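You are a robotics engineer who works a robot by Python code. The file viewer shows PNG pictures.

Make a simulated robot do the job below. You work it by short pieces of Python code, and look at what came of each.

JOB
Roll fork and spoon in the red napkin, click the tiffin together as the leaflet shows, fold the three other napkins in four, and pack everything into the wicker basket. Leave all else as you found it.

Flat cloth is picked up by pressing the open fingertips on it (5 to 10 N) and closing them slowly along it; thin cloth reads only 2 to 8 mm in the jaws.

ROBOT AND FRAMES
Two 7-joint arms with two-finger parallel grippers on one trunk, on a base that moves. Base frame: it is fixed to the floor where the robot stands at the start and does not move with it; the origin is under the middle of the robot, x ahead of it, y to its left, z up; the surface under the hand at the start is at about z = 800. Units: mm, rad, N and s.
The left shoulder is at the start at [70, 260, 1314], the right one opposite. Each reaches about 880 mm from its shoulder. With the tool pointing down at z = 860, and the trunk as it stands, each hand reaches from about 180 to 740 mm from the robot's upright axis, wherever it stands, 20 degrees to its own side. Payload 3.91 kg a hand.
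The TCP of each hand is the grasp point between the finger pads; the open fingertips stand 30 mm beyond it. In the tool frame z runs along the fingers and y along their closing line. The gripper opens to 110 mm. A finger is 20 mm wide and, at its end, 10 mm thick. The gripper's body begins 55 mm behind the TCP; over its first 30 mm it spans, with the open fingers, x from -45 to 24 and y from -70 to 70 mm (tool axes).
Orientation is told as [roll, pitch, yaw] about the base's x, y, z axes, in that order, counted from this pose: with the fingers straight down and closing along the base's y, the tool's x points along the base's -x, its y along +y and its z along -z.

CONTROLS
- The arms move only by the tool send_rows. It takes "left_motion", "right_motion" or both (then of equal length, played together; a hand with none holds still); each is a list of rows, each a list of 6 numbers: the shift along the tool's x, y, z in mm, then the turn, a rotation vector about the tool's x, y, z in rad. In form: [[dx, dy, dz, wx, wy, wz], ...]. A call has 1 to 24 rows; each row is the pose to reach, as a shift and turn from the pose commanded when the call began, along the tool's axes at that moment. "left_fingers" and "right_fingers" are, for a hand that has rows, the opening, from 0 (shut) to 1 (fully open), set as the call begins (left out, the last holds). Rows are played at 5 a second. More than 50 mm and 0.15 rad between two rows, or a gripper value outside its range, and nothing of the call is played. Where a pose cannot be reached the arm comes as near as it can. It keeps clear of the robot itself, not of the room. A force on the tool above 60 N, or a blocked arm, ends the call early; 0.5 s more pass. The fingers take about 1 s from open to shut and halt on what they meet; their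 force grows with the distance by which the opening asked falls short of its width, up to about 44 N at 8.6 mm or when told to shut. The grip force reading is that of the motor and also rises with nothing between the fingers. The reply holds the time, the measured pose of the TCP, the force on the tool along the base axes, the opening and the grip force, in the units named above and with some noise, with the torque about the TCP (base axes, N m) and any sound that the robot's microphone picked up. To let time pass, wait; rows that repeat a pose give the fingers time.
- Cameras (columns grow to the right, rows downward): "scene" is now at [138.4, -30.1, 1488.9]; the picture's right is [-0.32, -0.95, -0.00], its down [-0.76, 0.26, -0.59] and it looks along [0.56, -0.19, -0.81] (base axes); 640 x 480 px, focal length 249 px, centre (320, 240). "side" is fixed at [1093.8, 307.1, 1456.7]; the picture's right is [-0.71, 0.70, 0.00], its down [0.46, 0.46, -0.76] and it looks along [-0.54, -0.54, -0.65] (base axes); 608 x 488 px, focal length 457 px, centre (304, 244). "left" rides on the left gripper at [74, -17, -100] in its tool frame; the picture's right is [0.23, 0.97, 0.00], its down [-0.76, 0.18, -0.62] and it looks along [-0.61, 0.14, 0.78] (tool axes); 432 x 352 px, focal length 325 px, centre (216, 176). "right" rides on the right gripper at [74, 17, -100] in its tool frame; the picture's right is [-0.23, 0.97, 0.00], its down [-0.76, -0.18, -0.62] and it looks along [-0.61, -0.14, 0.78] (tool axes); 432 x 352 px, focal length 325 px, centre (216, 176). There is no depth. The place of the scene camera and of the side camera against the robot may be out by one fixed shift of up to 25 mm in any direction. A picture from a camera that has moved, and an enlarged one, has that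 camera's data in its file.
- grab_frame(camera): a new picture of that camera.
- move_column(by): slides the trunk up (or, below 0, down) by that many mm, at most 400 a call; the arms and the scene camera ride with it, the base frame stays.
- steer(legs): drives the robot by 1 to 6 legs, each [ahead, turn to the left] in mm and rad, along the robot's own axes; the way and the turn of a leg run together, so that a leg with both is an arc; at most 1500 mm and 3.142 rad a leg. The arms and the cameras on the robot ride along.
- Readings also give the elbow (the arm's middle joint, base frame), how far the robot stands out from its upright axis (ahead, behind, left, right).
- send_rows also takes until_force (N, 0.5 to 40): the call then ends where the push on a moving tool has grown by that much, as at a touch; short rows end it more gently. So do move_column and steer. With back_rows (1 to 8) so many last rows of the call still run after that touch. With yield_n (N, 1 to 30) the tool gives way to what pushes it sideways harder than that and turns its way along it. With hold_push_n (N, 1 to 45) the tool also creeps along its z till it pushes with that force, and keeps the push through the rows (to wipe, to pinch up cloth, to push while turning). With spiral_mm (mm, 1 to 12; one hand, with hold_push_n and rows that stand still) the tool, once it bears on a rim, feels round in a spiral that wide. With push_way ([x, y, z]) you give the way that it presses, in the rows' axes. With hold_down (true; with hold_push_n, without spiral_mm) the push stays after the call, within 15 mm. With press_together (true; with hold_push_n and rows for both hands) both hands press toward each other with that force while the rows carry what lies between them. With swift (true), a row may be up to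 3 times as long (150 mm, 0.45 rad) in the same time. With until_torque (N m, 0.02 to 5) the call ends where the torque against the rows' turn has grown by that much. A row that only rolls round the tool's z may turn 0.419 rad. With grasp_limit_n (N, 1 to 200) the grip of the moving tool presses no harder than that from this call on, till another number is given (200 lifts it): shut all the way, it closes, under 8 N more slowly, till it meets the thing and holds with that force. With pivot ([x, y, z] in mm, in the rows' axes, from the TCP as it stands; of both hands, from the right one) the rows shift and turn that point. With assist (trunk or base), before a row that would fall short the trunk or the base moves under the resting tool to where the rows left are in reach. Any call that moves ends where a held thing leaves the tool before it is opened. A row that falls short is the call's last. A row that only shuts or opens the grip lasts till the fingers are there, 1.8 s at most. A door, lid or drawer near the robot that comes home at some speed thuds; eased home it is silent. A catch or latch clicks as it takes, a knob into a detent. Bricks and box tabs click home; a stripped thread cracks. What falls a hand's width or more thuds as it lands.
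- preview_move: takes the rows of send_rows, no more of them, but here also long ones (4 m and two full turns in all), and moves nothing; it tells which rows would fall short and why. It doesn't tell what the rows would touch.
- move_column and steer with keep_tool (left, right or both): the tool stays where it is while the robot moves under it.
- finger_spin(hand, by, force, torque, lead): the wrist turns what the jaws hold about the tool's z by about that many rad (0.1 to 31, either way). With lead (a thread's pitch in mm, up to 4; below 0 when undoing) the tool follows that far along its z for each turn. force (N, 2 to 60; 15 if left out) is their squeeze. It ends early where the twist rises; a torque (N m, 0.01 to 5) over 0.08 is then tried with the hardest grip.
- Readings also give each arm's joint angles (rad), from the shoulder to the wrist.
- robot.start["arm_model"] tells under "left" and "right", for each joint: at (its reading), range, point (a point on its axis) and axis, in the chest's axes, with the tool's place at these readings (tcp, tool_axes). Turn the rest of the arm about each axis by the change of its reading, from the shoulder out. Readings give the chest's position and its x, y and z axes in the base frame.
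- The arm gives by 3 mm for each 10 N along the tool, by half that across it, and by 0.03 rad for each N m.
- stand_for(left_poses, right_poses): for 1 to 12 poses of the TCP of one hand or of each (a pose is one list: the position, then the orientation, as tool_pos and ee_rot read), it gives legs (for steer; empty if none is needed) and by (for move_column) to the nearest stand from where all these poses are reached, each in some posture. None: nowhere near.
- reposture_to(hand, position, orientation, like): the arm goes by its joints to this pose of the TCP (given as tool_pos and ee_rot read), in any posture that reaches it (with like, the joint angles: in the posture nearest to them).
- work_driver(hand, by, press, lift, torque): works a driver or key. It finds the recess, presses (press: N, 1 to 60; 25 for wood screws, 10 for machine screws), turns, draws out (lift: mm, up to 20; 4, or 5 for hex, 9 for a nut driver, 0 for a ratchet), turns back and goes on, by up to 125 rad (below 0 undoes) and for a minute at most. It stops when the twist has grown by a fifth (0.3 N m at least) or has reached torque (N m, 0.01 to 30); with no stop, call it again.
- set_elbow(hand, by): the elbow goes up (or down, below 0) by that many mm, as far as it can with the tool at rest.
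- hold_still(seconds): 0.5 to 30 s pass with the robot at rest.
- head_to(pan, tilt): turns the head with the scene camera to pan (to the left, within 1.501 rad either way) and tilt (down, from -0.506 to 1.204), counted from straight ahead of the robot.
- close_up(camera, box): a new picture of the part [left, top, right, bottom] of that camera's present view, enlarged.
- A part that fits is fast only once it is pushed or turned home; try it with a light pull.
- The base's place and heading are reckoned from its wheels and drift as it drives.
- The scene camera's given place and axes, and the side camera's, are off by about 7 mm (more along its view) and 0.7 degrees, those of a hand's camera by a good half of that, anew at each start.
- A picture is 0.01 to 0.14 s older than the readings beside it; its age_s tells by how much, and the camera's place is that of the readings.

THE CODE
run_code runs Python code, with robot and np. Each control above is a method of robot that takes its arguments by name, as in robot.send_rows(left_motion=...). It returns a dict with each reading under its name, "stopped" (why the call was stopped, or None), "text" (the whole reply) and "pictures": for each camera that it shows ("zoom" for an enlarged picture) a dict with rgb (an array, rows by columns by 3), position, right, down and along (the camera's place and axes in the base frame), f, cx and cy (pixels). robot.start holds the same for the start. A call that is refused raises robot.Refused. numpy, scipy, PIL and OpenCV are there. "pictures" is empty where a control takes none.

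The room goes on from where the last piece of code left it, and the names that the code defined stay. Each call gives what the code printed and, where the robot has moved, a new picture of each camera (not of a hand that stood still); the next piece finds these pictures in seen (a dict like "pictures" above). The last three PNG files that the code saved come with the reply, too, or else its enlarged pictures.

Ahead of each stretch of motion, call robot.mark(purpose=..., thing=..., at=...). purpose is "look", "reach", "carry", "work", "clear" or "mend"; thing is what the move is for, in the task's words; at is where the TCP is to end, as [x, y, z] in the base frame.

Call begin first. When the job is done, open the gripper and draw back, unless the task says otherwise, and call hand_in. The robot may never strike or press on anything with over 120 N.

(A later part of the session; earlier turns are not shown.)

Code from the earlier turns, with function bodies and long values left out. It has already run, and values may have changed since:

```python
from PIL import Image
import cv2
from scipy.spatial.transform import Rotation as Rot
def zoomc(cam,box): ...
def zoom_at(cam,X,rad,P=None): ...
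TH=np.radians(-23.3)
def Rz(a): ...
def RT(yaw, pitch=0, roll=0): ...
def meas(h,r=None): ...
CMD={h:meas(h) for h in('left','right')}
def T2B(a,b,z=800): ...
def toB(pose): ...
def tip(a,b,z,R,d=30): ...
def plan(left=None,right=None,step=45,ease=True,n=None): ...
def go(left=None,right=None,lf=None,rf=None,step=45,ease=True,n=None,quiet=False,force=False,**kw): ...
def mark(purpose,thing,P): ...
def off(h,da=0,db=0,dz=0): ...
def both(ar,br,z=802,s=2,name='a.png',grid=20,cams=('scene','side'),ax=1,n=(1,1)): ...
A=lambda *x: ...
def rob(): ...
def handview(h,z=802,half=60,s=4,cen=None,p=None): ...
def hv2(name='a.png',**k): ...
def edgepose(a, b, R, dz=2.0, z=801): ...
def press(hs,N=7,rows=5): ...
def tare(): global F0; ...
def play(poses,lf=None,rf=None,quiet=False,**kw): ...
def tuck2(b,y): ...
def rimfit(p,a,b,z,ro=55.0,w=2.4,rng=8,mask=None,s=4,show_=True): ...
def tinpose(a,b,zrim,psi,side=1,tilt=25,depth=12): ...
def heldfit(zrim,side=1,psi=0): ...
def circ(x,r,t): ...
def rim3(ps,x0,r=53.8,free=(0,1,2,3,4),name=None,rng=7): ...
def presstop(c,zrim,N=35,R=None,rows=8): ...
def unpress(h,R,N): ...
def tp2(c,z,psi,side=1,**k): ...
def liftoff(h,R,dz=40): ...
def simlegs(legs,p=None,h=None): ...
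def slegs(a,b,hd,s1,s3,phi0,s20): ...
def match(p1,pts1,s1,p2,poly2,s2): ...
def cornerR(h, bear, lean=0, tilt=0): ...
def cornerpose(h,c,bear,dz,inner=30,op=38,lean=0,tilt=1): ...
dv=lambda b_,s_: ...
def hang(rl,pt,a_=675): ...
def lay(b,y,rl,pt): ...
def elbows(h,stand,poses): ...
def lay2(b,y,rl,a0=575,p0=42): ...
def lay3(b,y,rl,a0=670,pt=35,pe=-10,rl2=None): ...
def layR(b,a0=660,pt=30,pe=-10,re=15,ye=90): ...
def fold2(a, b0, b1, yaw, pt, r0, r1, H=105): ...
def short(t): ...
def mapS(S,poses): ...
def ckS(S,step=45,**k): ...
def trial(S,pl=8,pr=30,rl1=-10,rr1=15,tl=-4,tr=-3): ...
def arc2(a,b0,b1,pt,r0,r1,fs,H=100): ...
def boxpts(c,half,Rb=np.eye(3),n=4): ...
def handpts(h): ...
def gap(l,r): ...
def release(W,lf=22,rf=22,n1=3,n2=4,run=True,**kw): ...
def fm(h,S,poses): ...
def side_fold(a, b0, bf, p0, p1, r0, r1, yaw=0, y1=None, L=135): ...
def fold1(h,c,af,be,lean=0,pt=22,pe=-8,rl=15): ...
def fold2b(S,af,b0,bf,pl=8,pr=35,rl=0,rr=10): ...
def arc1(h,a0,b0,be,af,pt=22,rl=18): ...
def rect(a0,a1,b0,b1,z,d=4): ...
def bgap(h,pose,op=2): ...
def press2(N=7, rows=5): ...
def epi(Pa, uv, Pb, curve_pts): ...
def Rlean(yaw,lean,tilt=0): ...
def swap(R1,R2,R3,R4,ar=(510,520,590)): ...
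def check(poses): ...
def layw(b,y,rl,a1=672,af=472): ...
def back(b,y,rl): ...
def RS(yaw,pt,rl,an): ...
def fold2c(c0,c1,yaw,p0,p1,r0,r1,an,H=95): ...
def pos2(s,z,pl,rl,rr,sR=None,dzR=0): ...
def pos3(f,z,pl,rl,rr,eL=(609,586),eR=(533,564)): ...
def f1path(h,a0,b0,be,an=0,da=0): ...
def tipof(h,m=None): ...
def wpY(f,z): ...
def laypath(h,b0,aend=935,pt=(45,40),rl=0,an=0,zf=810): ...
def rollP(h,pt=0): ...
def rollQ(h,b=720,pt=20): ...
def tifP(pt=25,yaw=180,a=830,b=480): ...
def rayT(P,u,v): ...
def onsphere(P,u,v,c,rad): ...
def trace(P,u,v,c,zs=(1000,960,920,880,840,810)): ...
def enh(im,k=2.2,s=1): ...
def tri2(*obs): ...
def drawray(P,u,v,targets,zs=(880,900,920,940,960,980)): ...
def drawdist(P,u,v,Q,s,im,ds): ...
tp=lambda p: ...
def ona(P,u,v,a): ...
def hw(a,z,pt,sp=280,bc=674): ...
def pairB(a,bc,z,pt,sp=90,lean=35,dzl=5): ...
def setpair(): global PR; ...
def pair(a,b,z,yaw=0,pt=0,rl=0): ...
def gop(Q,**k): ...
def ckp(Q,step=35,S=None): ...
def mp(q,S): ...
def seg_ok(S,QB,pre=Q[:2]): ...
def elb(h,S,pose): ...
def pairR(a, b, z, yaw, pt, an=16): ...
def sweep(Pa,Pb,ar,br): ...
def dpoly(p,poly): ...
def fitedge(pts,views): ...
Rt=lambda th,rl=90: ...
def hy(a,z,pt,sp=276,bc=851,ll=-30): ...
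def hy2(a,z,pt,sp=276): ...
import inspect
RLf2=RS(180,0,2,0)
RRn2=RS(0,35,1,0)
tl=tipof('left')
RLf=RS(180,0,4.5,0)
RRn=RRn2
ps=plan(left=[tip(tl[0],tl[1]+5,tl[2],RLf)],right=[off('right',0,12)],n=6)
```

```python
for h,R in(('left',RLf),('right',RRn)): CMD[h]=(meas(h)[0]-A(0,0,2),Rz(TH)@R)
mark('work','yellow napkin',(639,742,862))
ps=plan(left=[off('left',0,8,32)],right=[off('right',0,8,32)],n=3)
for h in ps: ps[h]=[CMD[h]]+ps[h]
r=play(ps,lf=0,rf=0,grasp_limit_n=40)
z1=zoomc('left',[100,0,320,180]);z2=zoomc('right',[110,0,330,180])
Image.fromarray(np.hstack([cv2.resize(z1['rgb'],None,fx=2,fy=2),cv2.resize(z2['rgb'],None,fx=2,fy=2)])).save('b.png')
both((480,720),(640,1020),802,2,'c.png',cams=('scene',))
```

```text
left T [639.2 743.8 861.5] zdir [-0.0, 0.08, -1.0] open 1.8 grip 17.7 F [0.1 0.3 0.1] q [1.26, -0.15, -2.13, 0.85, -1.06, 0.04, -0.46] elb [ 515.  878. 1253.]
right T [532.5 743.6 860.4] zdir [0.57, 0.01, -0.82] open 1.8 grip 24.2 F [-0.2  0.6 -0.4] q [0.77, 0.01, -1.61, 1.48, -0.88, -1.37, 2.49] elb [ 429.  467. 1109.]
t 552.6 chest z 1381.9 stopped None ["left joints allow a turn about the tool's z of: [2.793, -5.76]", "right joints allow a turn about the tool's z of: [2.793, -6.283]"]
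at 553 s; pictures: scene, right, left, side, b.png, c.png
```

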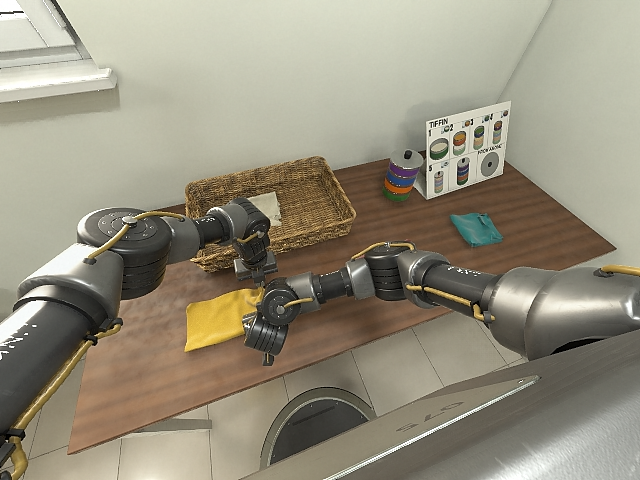

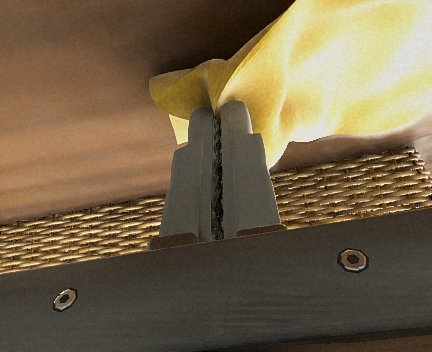

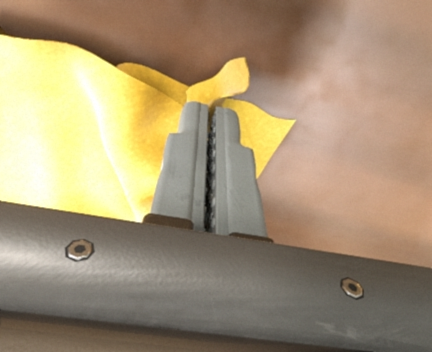

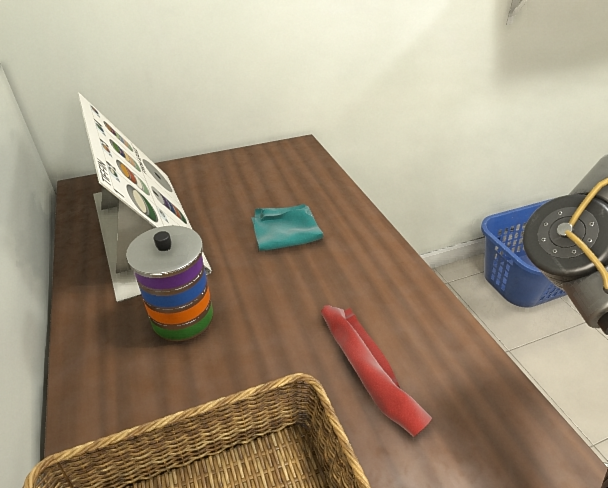

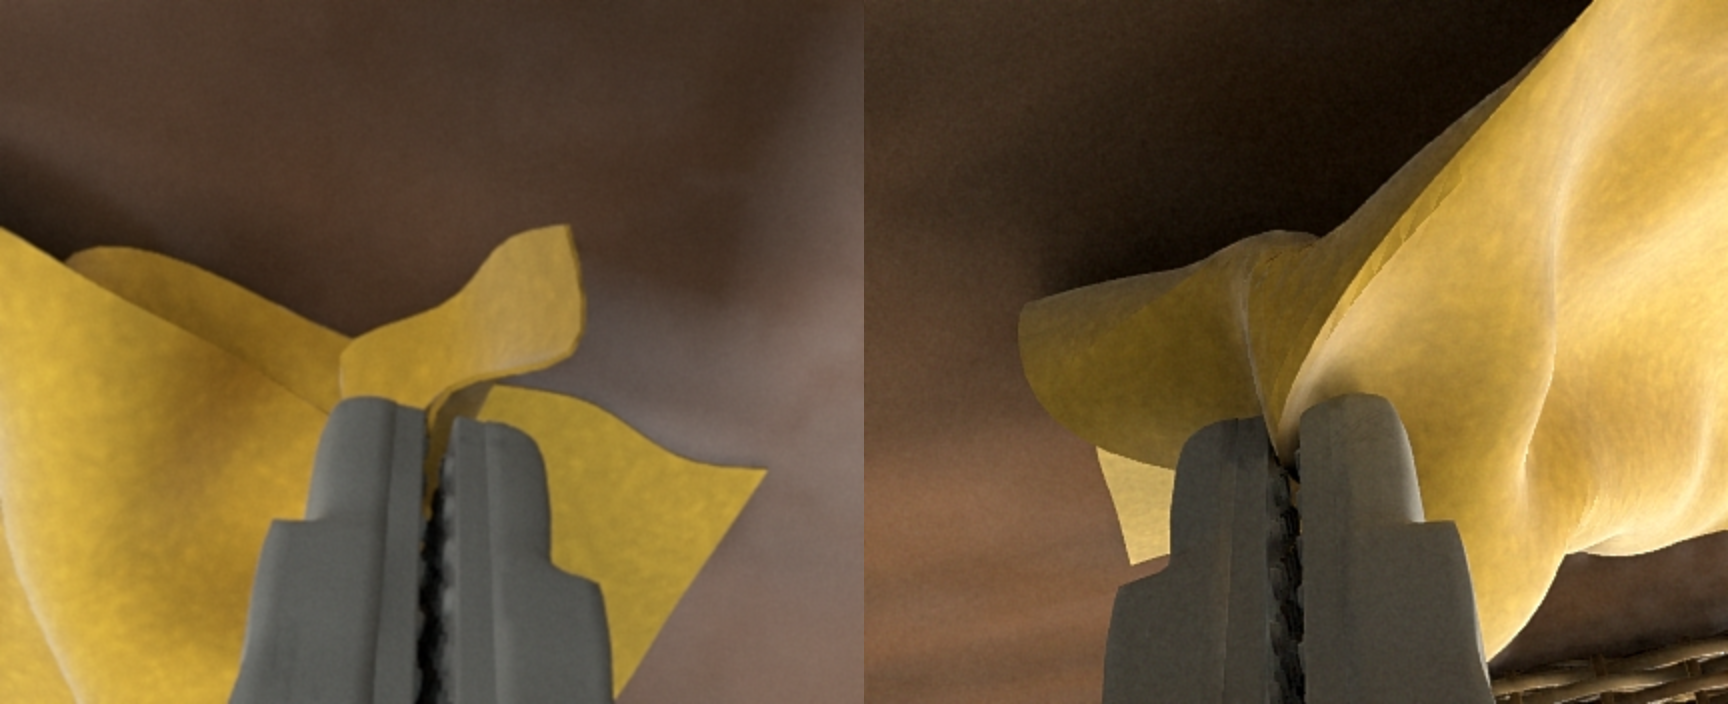

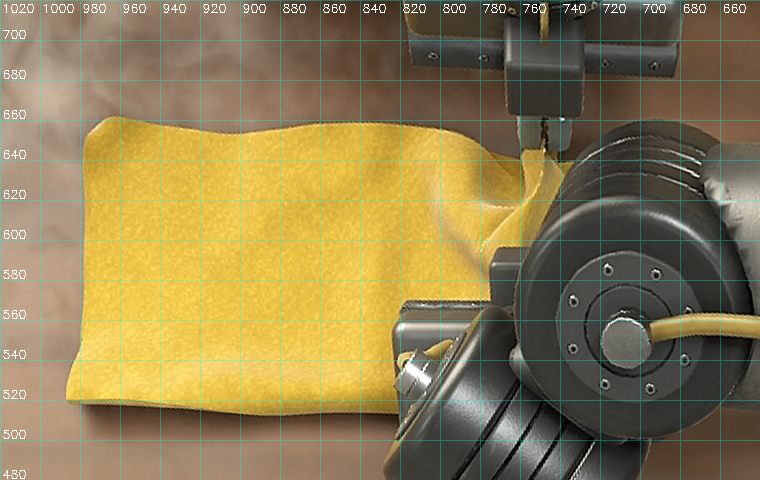

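```python
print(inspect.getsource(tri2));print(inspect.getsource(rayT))
print(z1['rgb'].shape,z2['rgb'].shape)
zs=zoom_at('scene',T2B(630,745,820),50)
Image.fromarray(enh(zs['rgb'],1.8,2)).save('a.png')
hv2('b.png',half=70,s=5)
for z in (802,810,820,830):
    print(z,rayT(z1,767/2,470/2,z),rayT(z2,(1130-864)/2,563/2,z),rayT(z1,492/2,386/2,z))
```

```text
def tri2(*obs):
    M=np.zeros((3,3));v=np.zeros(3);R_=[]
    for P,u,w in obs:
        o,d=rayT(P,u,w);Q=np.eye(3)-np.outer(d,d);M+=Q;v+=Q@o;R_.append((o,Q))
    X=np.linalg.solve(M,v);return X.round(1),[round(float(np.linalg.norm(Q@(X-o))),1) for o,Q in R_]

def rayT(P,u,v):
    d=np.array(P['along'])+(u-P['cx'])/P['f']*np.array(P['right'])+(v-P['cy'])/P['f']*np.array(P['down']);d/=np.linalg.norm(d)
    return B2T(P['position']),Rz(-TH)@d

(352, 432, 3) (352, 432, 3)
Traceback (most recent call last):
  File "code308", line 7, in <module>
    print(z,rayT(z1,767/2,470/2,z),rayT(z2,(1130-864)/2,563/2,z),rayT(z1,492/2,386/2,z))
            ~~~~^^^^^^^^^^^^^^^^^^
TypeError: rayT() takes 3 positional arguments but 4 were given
at 553 s; pictures: a.png, b.png
```

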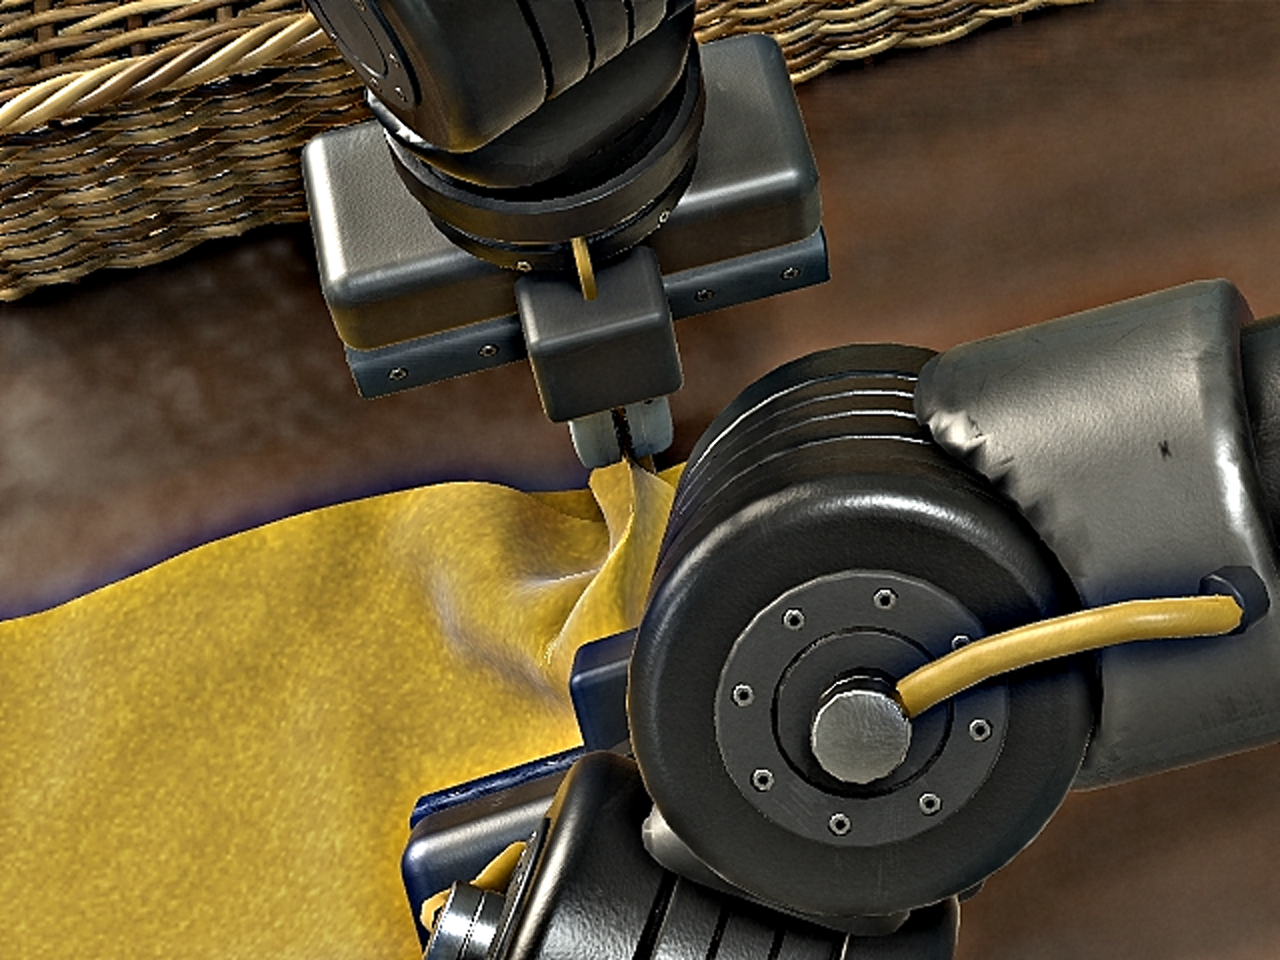

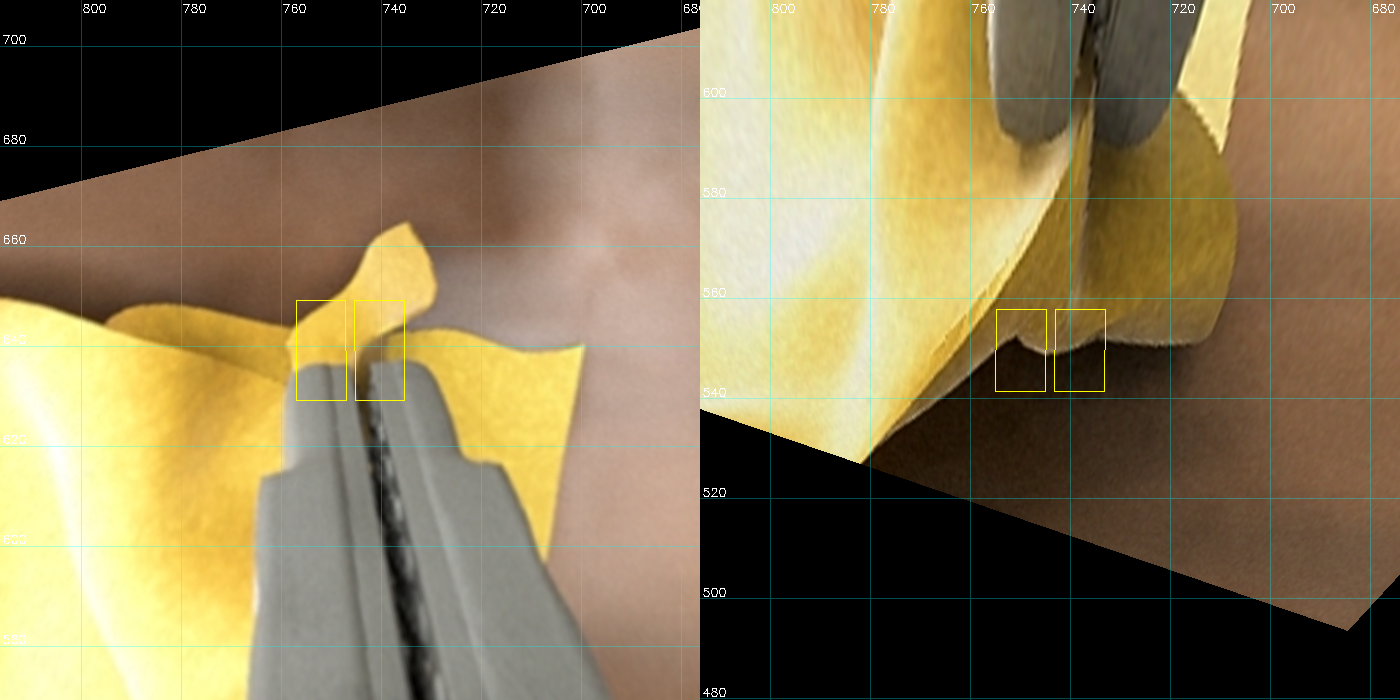

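```python
mark('mend','yellow napkin',(638,732,852))
r=go(left=[tip(640,726,806,RLf2)],right=[edgepose(541,734,RRn,3)],n=3,quiet=True)
r=release({'left':[tip(640,722,810,RLf2),tip(638,730,826,RLf2)]},lf=14,n1=2,n2=2)
hv2('a.png',half=70,s=5)
both((480,720),(640,1020),802,2,'c.png',cams=('scene',))
```

```text
OK 
left T [637.5 729.  855.1] zdir [0.0, 0.03, -1.0] open 14.0 grip 0.0 F [-0.2  0.2 -0.1] q [1.24, -0.16, -2.11, 0.84, -1.02, 0.04, -0.47] elb [ 513.  876. 1247.]
t 554.8 chest z 1381.9 stopped None ["left joints allow a turn about the tool's z of: [2.793, -5.411]"]
at 555 s; pictures: scene, right, left, side, a.png, c.png
```

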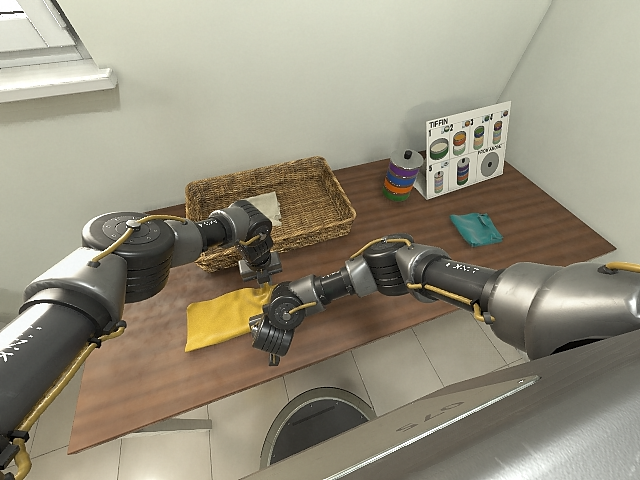

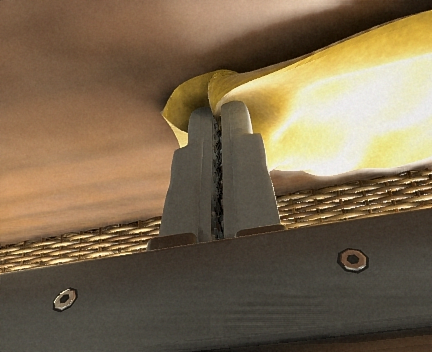

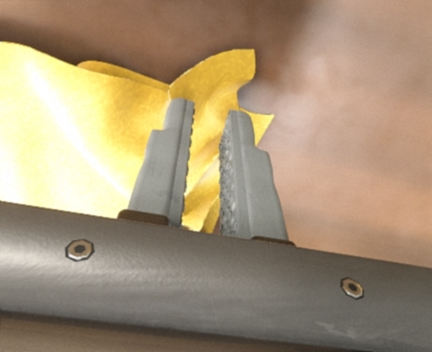

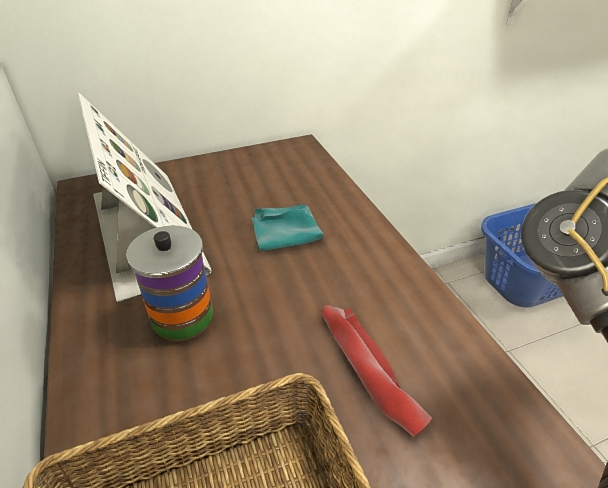

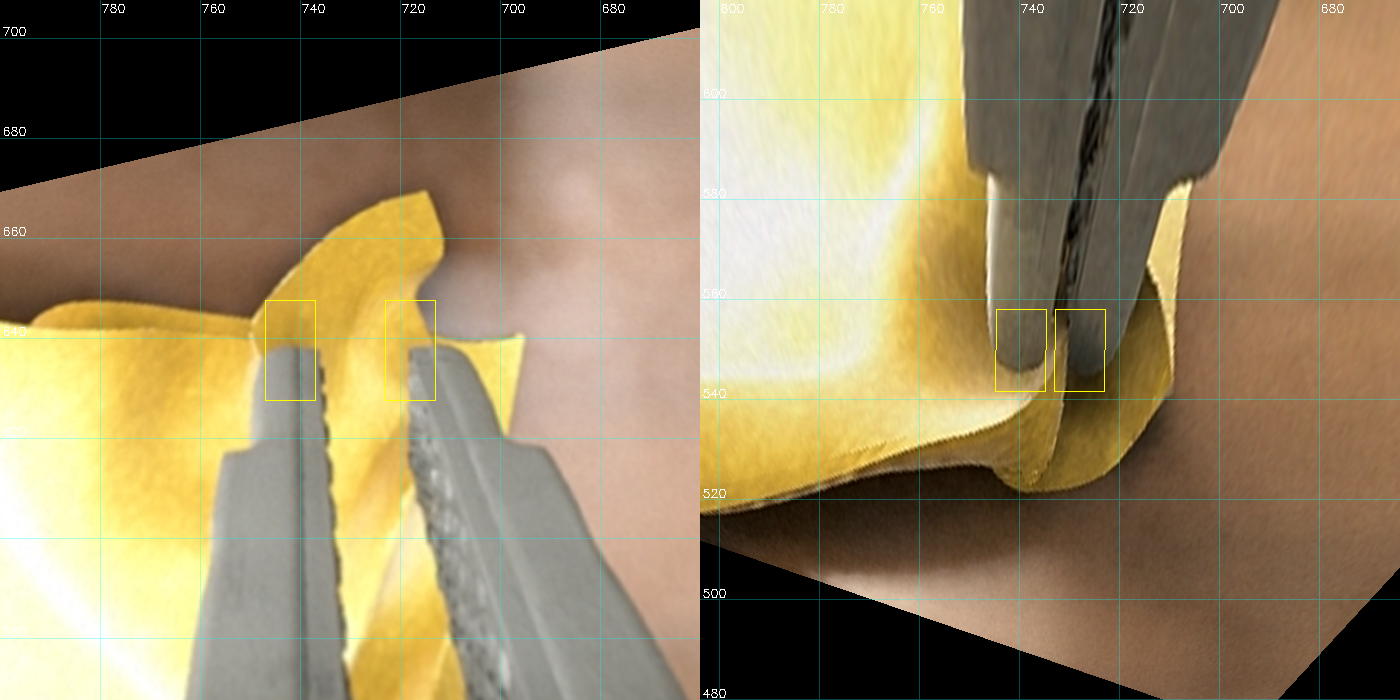

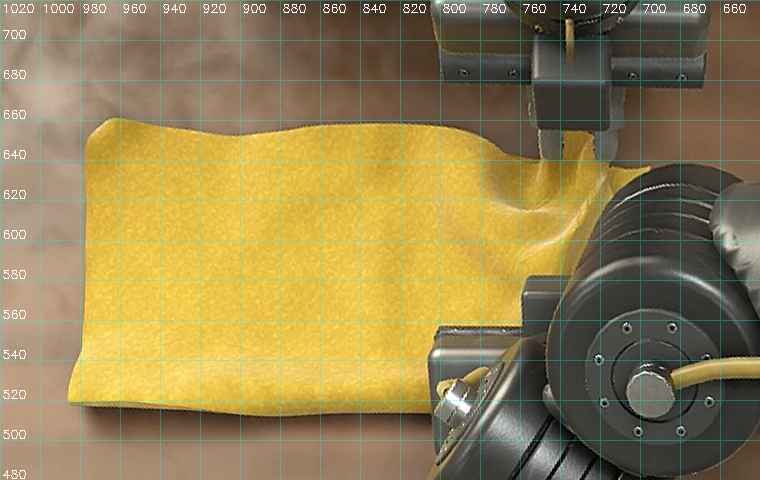

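```python
mark('reach','yellow napkin',(626,734,835))
r=release({'left':[tip(630,735,826,RLf2),tip(626,735,815,RLf2),tip(626,735,805.5,RLf2)]},lf=50,n1=2,n2=3)
hv2('a.png',half=70,s=5)
```

```text
OK 
left T [626.1 734.3 836. ] zdir [0.0, 0.03, -1.0] open 49.8 grip 0.0 F [-0.2  0.2  0.1] q [1.2, -0.14, -2.12, 0.85, -1.0, 0.01, -0.47] elb [ 509.  880. 1234.]
t 556.3 chest z 1382.0 stopped None ["left joints allow a turn about the tool's z of: [2.793, -5.411]"]
at 556 s; pictures: scene, left, side, a.png
```

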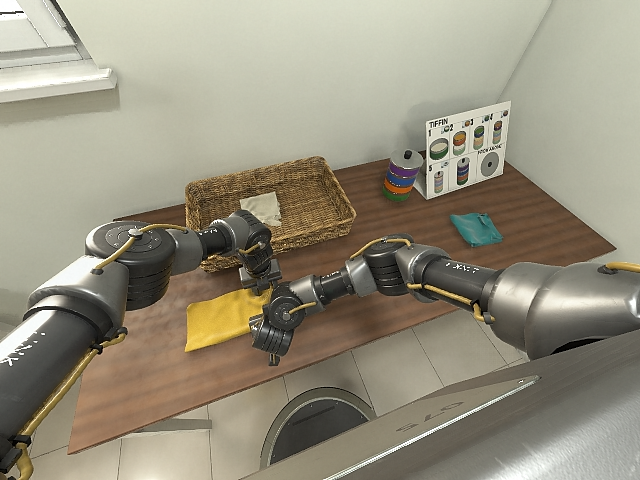

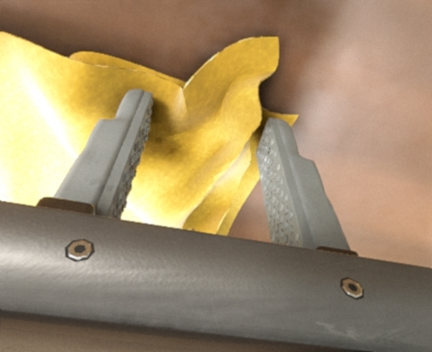

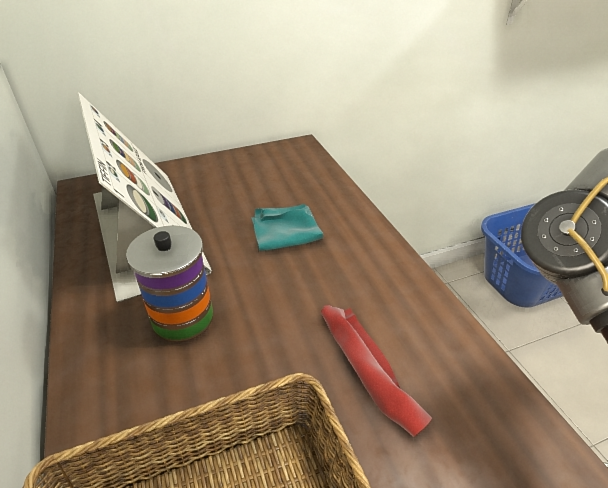

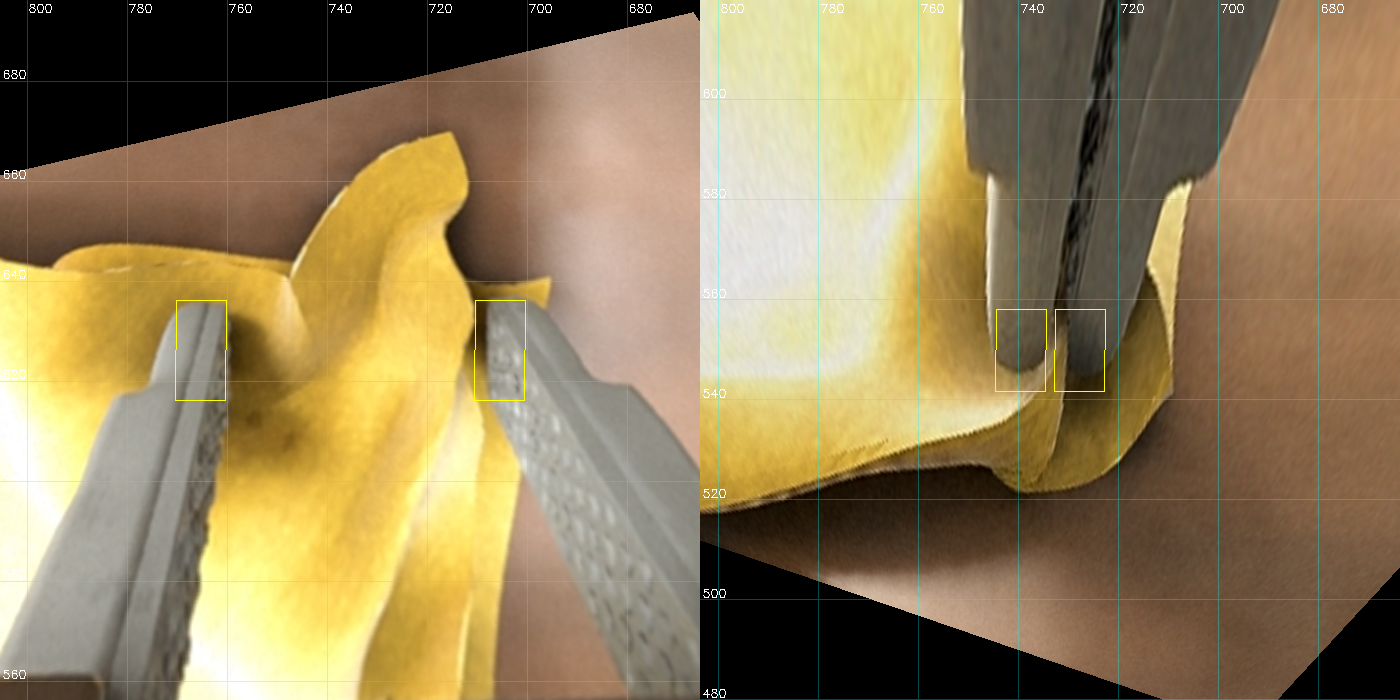

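```python
tare()
mark('work','yellow napkin',(626,756,832))
CMD['left']=toB(tip(626,735.5,803,RLf2))  if False else CMD['left']
r=go(left=[tip(626,736,803,RLf2)],n=1,quiet=True)
r,pw=press(['left'],8,3)
tl=tipof('left');print(tl)
Image.fromarray(handview('left',half=60,s=5)).save('a.png')
```

```text
left T [625.6 734.7 832.2] zdir [0.0, 0.03, -1.0] open 49.6 grip 0.1 F [-1.4  1.6  8.4] q [1.19, -0.14, -2.12, 0.83, -0.99, 0.01, -0.48] elb [ 507.  881. 1231.]
t 557.6 chest z 1382.1 stopped None ["left joints allow a turn about the tool's z of: [2.793, -5.411]"]
{'left': [-0.26, 0.02, -0.03]}
[625.7 735.5 802.2]
at 558 s; pictures: scene, left, side, a.png
```

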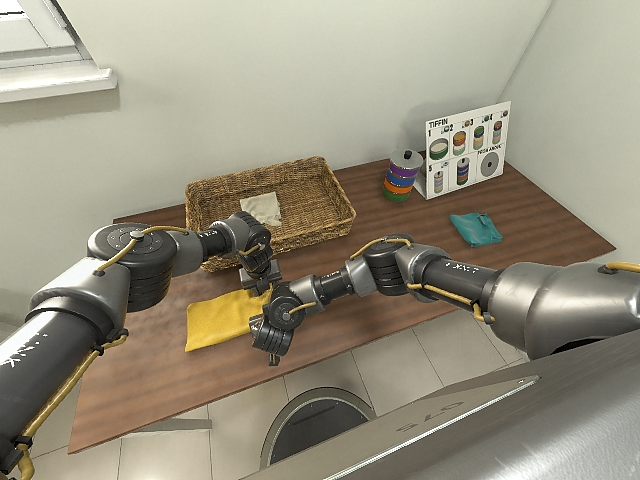

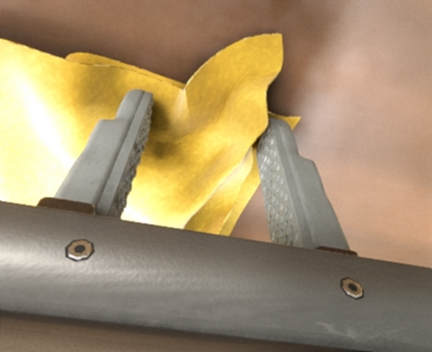

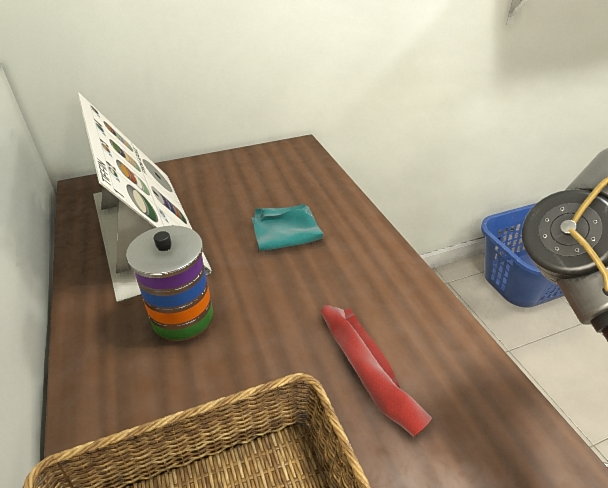

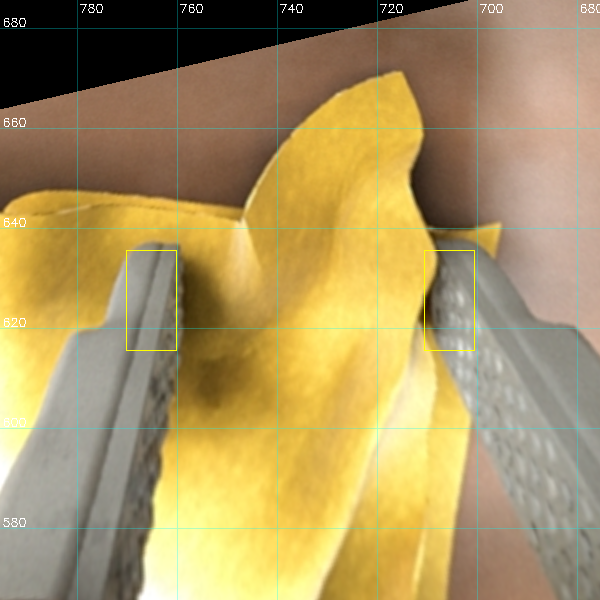

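```python
RLf=RS(180,0,4,0)
ps=plan(left=[tip(tl[0],tl[1]+21,tl[2],RLf)],n=8)
ps['left']+=[ps['left'][-1]]*3
r=play(ps,lf=0,hold_push_n=8,grasp_limit_n=22)
z1=zoomc('left',[100,0,320,180])
Image.fromarray(np.hstack([handview('left',half=70,s=5),cv2.resize(z1['rgb'],(859,700))])).save('a.png')
```

```text
left T [626.1 752.8 832.4] zdir [-0.0, 0.08, -1.0] open 3.0 grip 44.2 F [-0.7  0.   7.7] q [1.2, -0.14, -2.13, 0.84, -1.02, 0.01, -0.48] elb [ 508.  883. 1232.]
t 560.5 chest z 1382.0 stopped None ["left joints allow a turn about the tool's z of: [2.793, -5.76]"]
at 560 s; pictures: scene, left, side, a.png
```

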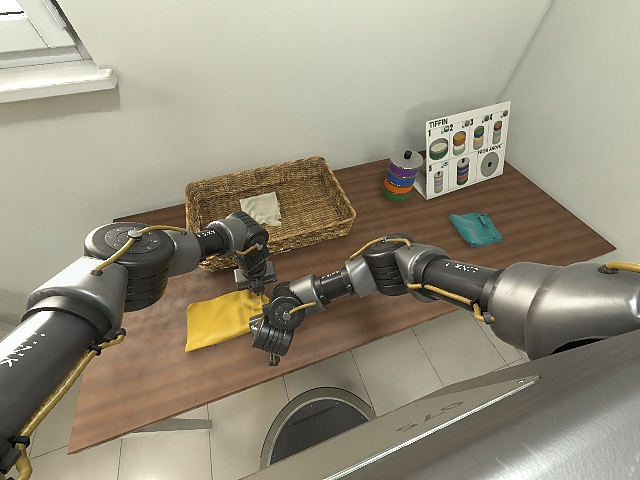

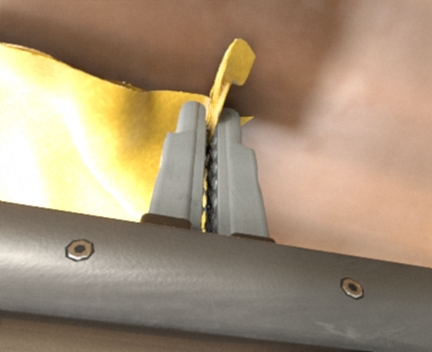

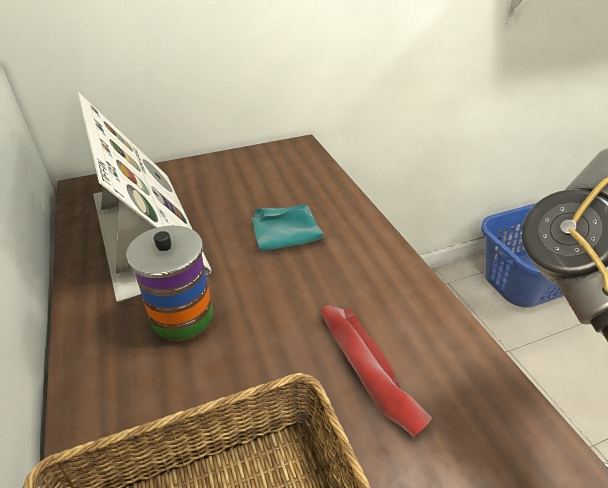

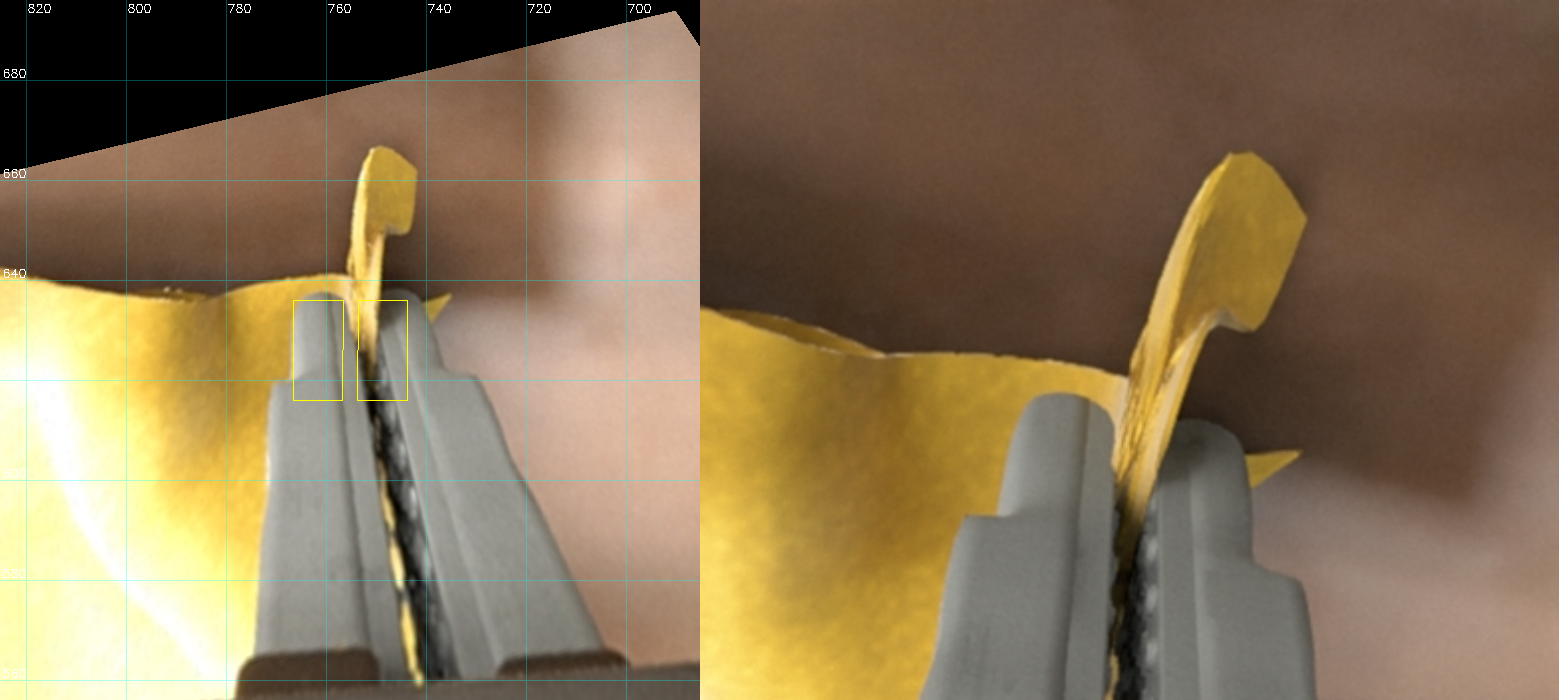

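```python
CMD['left']=(meas('left')[0]-A(0,0,2),Rz(TH)@RLf)
mark('carry','yellow napkin',(626,770,877))
r=go(left=[tip(626,768,846,RS(180,0,1,0))],right=[tip(549,748,853,RS(0,35,0,0))],n=4)
z1=zoomc('left',[70,0,350,228]);z2=zoomc('right',[80,0,360,228])
Image.fromarray(np.hstack([cv2.resize(z1['rgb'],None,fx=2,fy=2),cv2.resize(z2['rgb'],None,fx=2,fy=2)])).save('b.png')
both((480,720),(640,1020),802,2,'c.png',cams=('scene',))
```

```text
left T [625.8 768.6 874.4] zdir [-0.01, 0.02, -1.0] open 3.0 grip 22.3 F [-0.4  0.4 -0.2] q [1.29, 0.0, -2.05, 1.1, -1.05, -0.04, -0.41] elb [ 529.  934. 1264.]
right T [531.7 748.2 876.9] zdir [0.57, 0.0, -0.82] open 1.8 grip 24.3 F [-0.1  0.6 -0.5] q [0.72, 0.0, -1.48, 1.49, -1.01, -1.44, 2.47] elb [ 418.  473. 1098.]
t 562.2 chest z 1381.3 stopped None ["left joints allow a turn about the tool's z of: [2.793, -3.84]", "right joints allow a turn about the tool's z of: [2.793, -6.283]"]
at 562 s; pictures: scene, right, left, side, b.png, c.png
```

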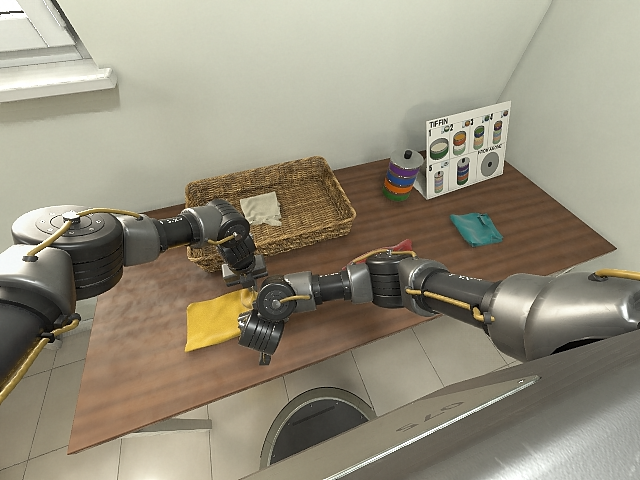

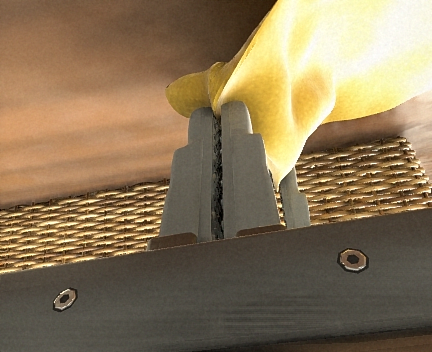

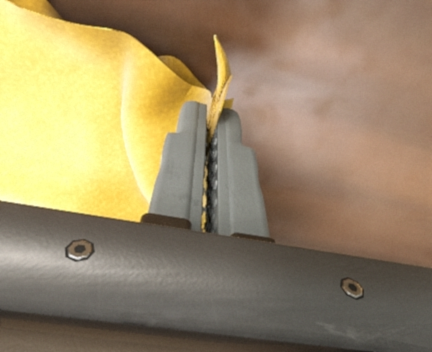

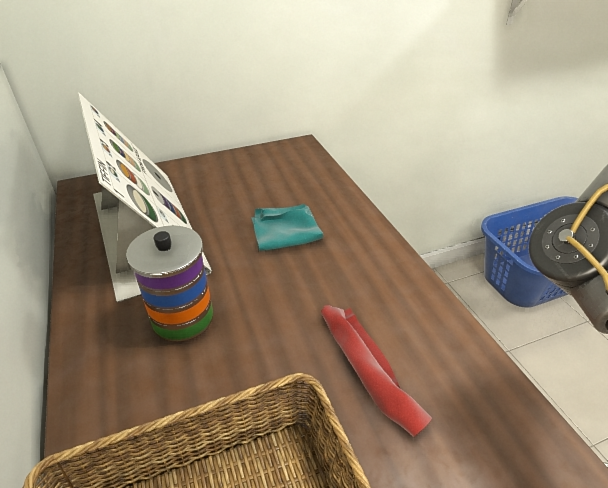

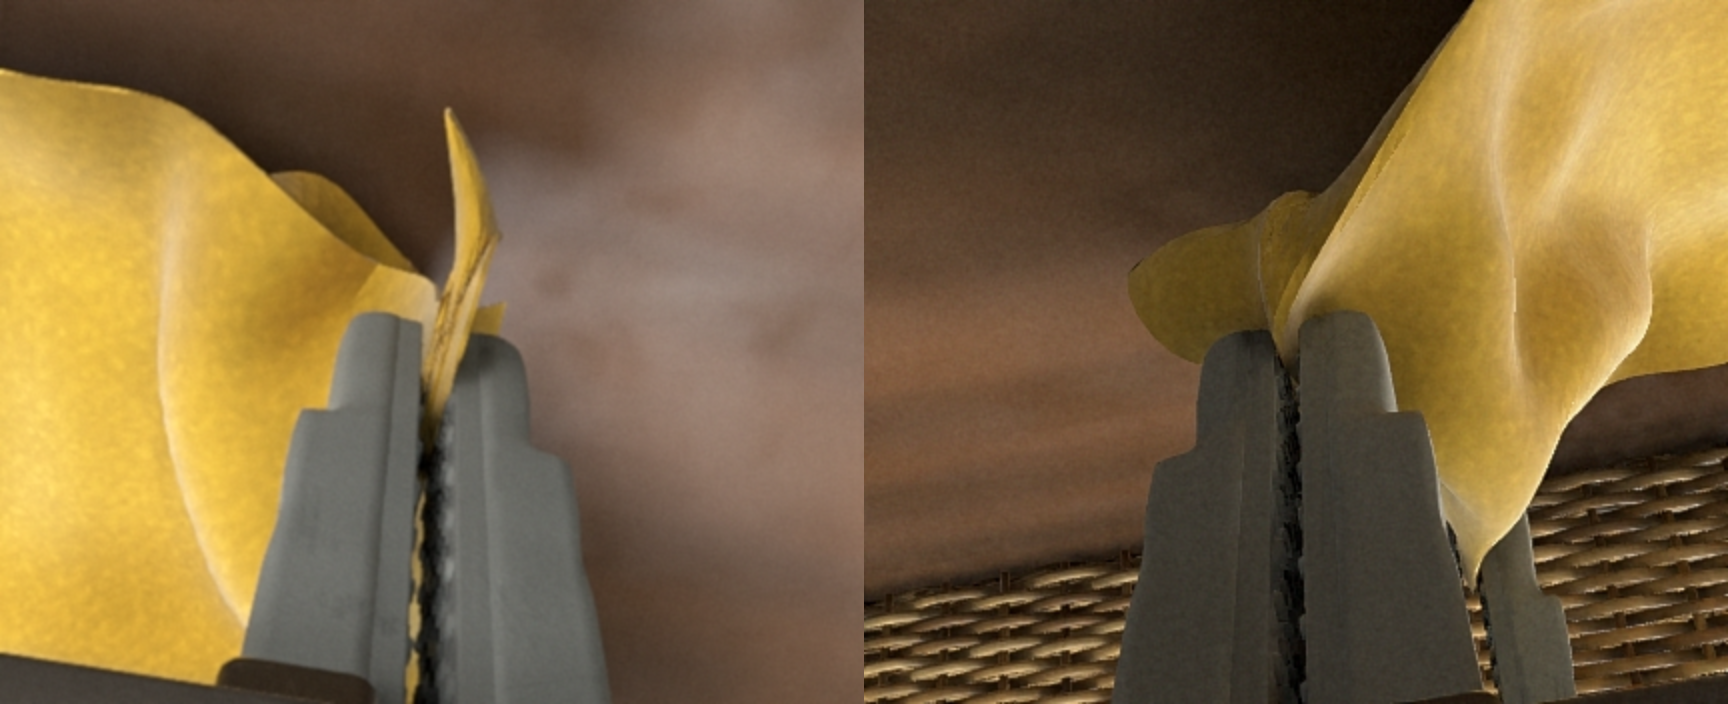

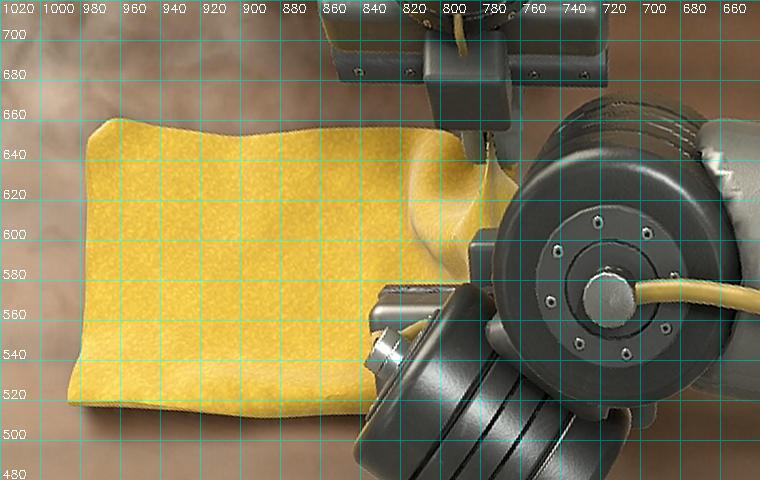

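```python
PRY={'left':(A(46,0,-3),RT(180,0,0)),'right':(A(-46,0,3),RT(0,35,0))}
def pairY(a,b,z,yaw,pt,d,an=0,dl=17):
    M=Rz(np.radians(an))@Rot.from_euler('y',-pt,degrees=True).as_matrix()@Rz(np.radians(yaw-an))
    d=np.array(d,float);d/=np.linalg.norm(d)
    return {h:tip(*(A(a,b,z)+M@v+(dl/2 if h=='left' else -dl/2)*d),M@R) for h,(v,R) in PRY.items()}
print(rob())
for bb,zz in((790,1095),(760,1095),(740,1100),(720,1100)):
  for pt in(22,40,55):
    Q=[pairY(590,790,920,5,0,(0,0.6,-1)),pairY(595,800,1000,25,pt*0.25,(0,0.2,-1)),pairY(615,(800+bb)/2,1065,58,pt*0.6,(0,0,-1)),pairY(640,bb,zz,90,pt,(0,0,-1))]
    print(bb,zz,pt,ckp(Q),[gap(toB(q['left']),toB(q['right'])) for q in Q])
```

```text
(array([  98. ,  702.9, 1381.3]), np.float64(-0.20579470827906127))
790 1095 22 r:18 the arm would meet the robot 5.0 [61.4, 60.7, 58.7, 60.7]
790 1095 40 OK [61.4, 59.5, 57.1, 60.6]
790 1095 55 OK [61.4, 58.5, 55.7, 60.5]
760 1095 22 r:17, 18 the arm would meet the robot 3.0 [61.4, 60.7, 58.7, 60.7]
760 1095 40 r:12, 13, 14,  the arm would meet the robot 7.0 [61.4, 59.5, 57.1, 60.6]
760 1095 55 OK [61.4, 58.5, 55.7, 60.5]
740 1100 22 r:17, 18 the arm would meet the robot 11.0 [61.4, 60.7, 58.7, 60.7]
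740 1100 40 r:12, 13, 14,  the arm would meet the robot 12.0 [61.4, 59.5, 57.1, 60.6]
740 1100 55 OK [61.4, 58.5, 55.7, 60.5]
720 1100 22 r:16, 17, 18 the arm would meet the robot 4.0 [61.4, 60.7, 58.7, 60.7]
720 1100 40 r:12, 13, 14,  the arm would meet the robot 16.0 [61.4, 59.5, 57.1, 60.6]
720 1100 55 OK [61.4, 58.5, 55.7, 60.5]
at 562 s; pictures: scene, side
```

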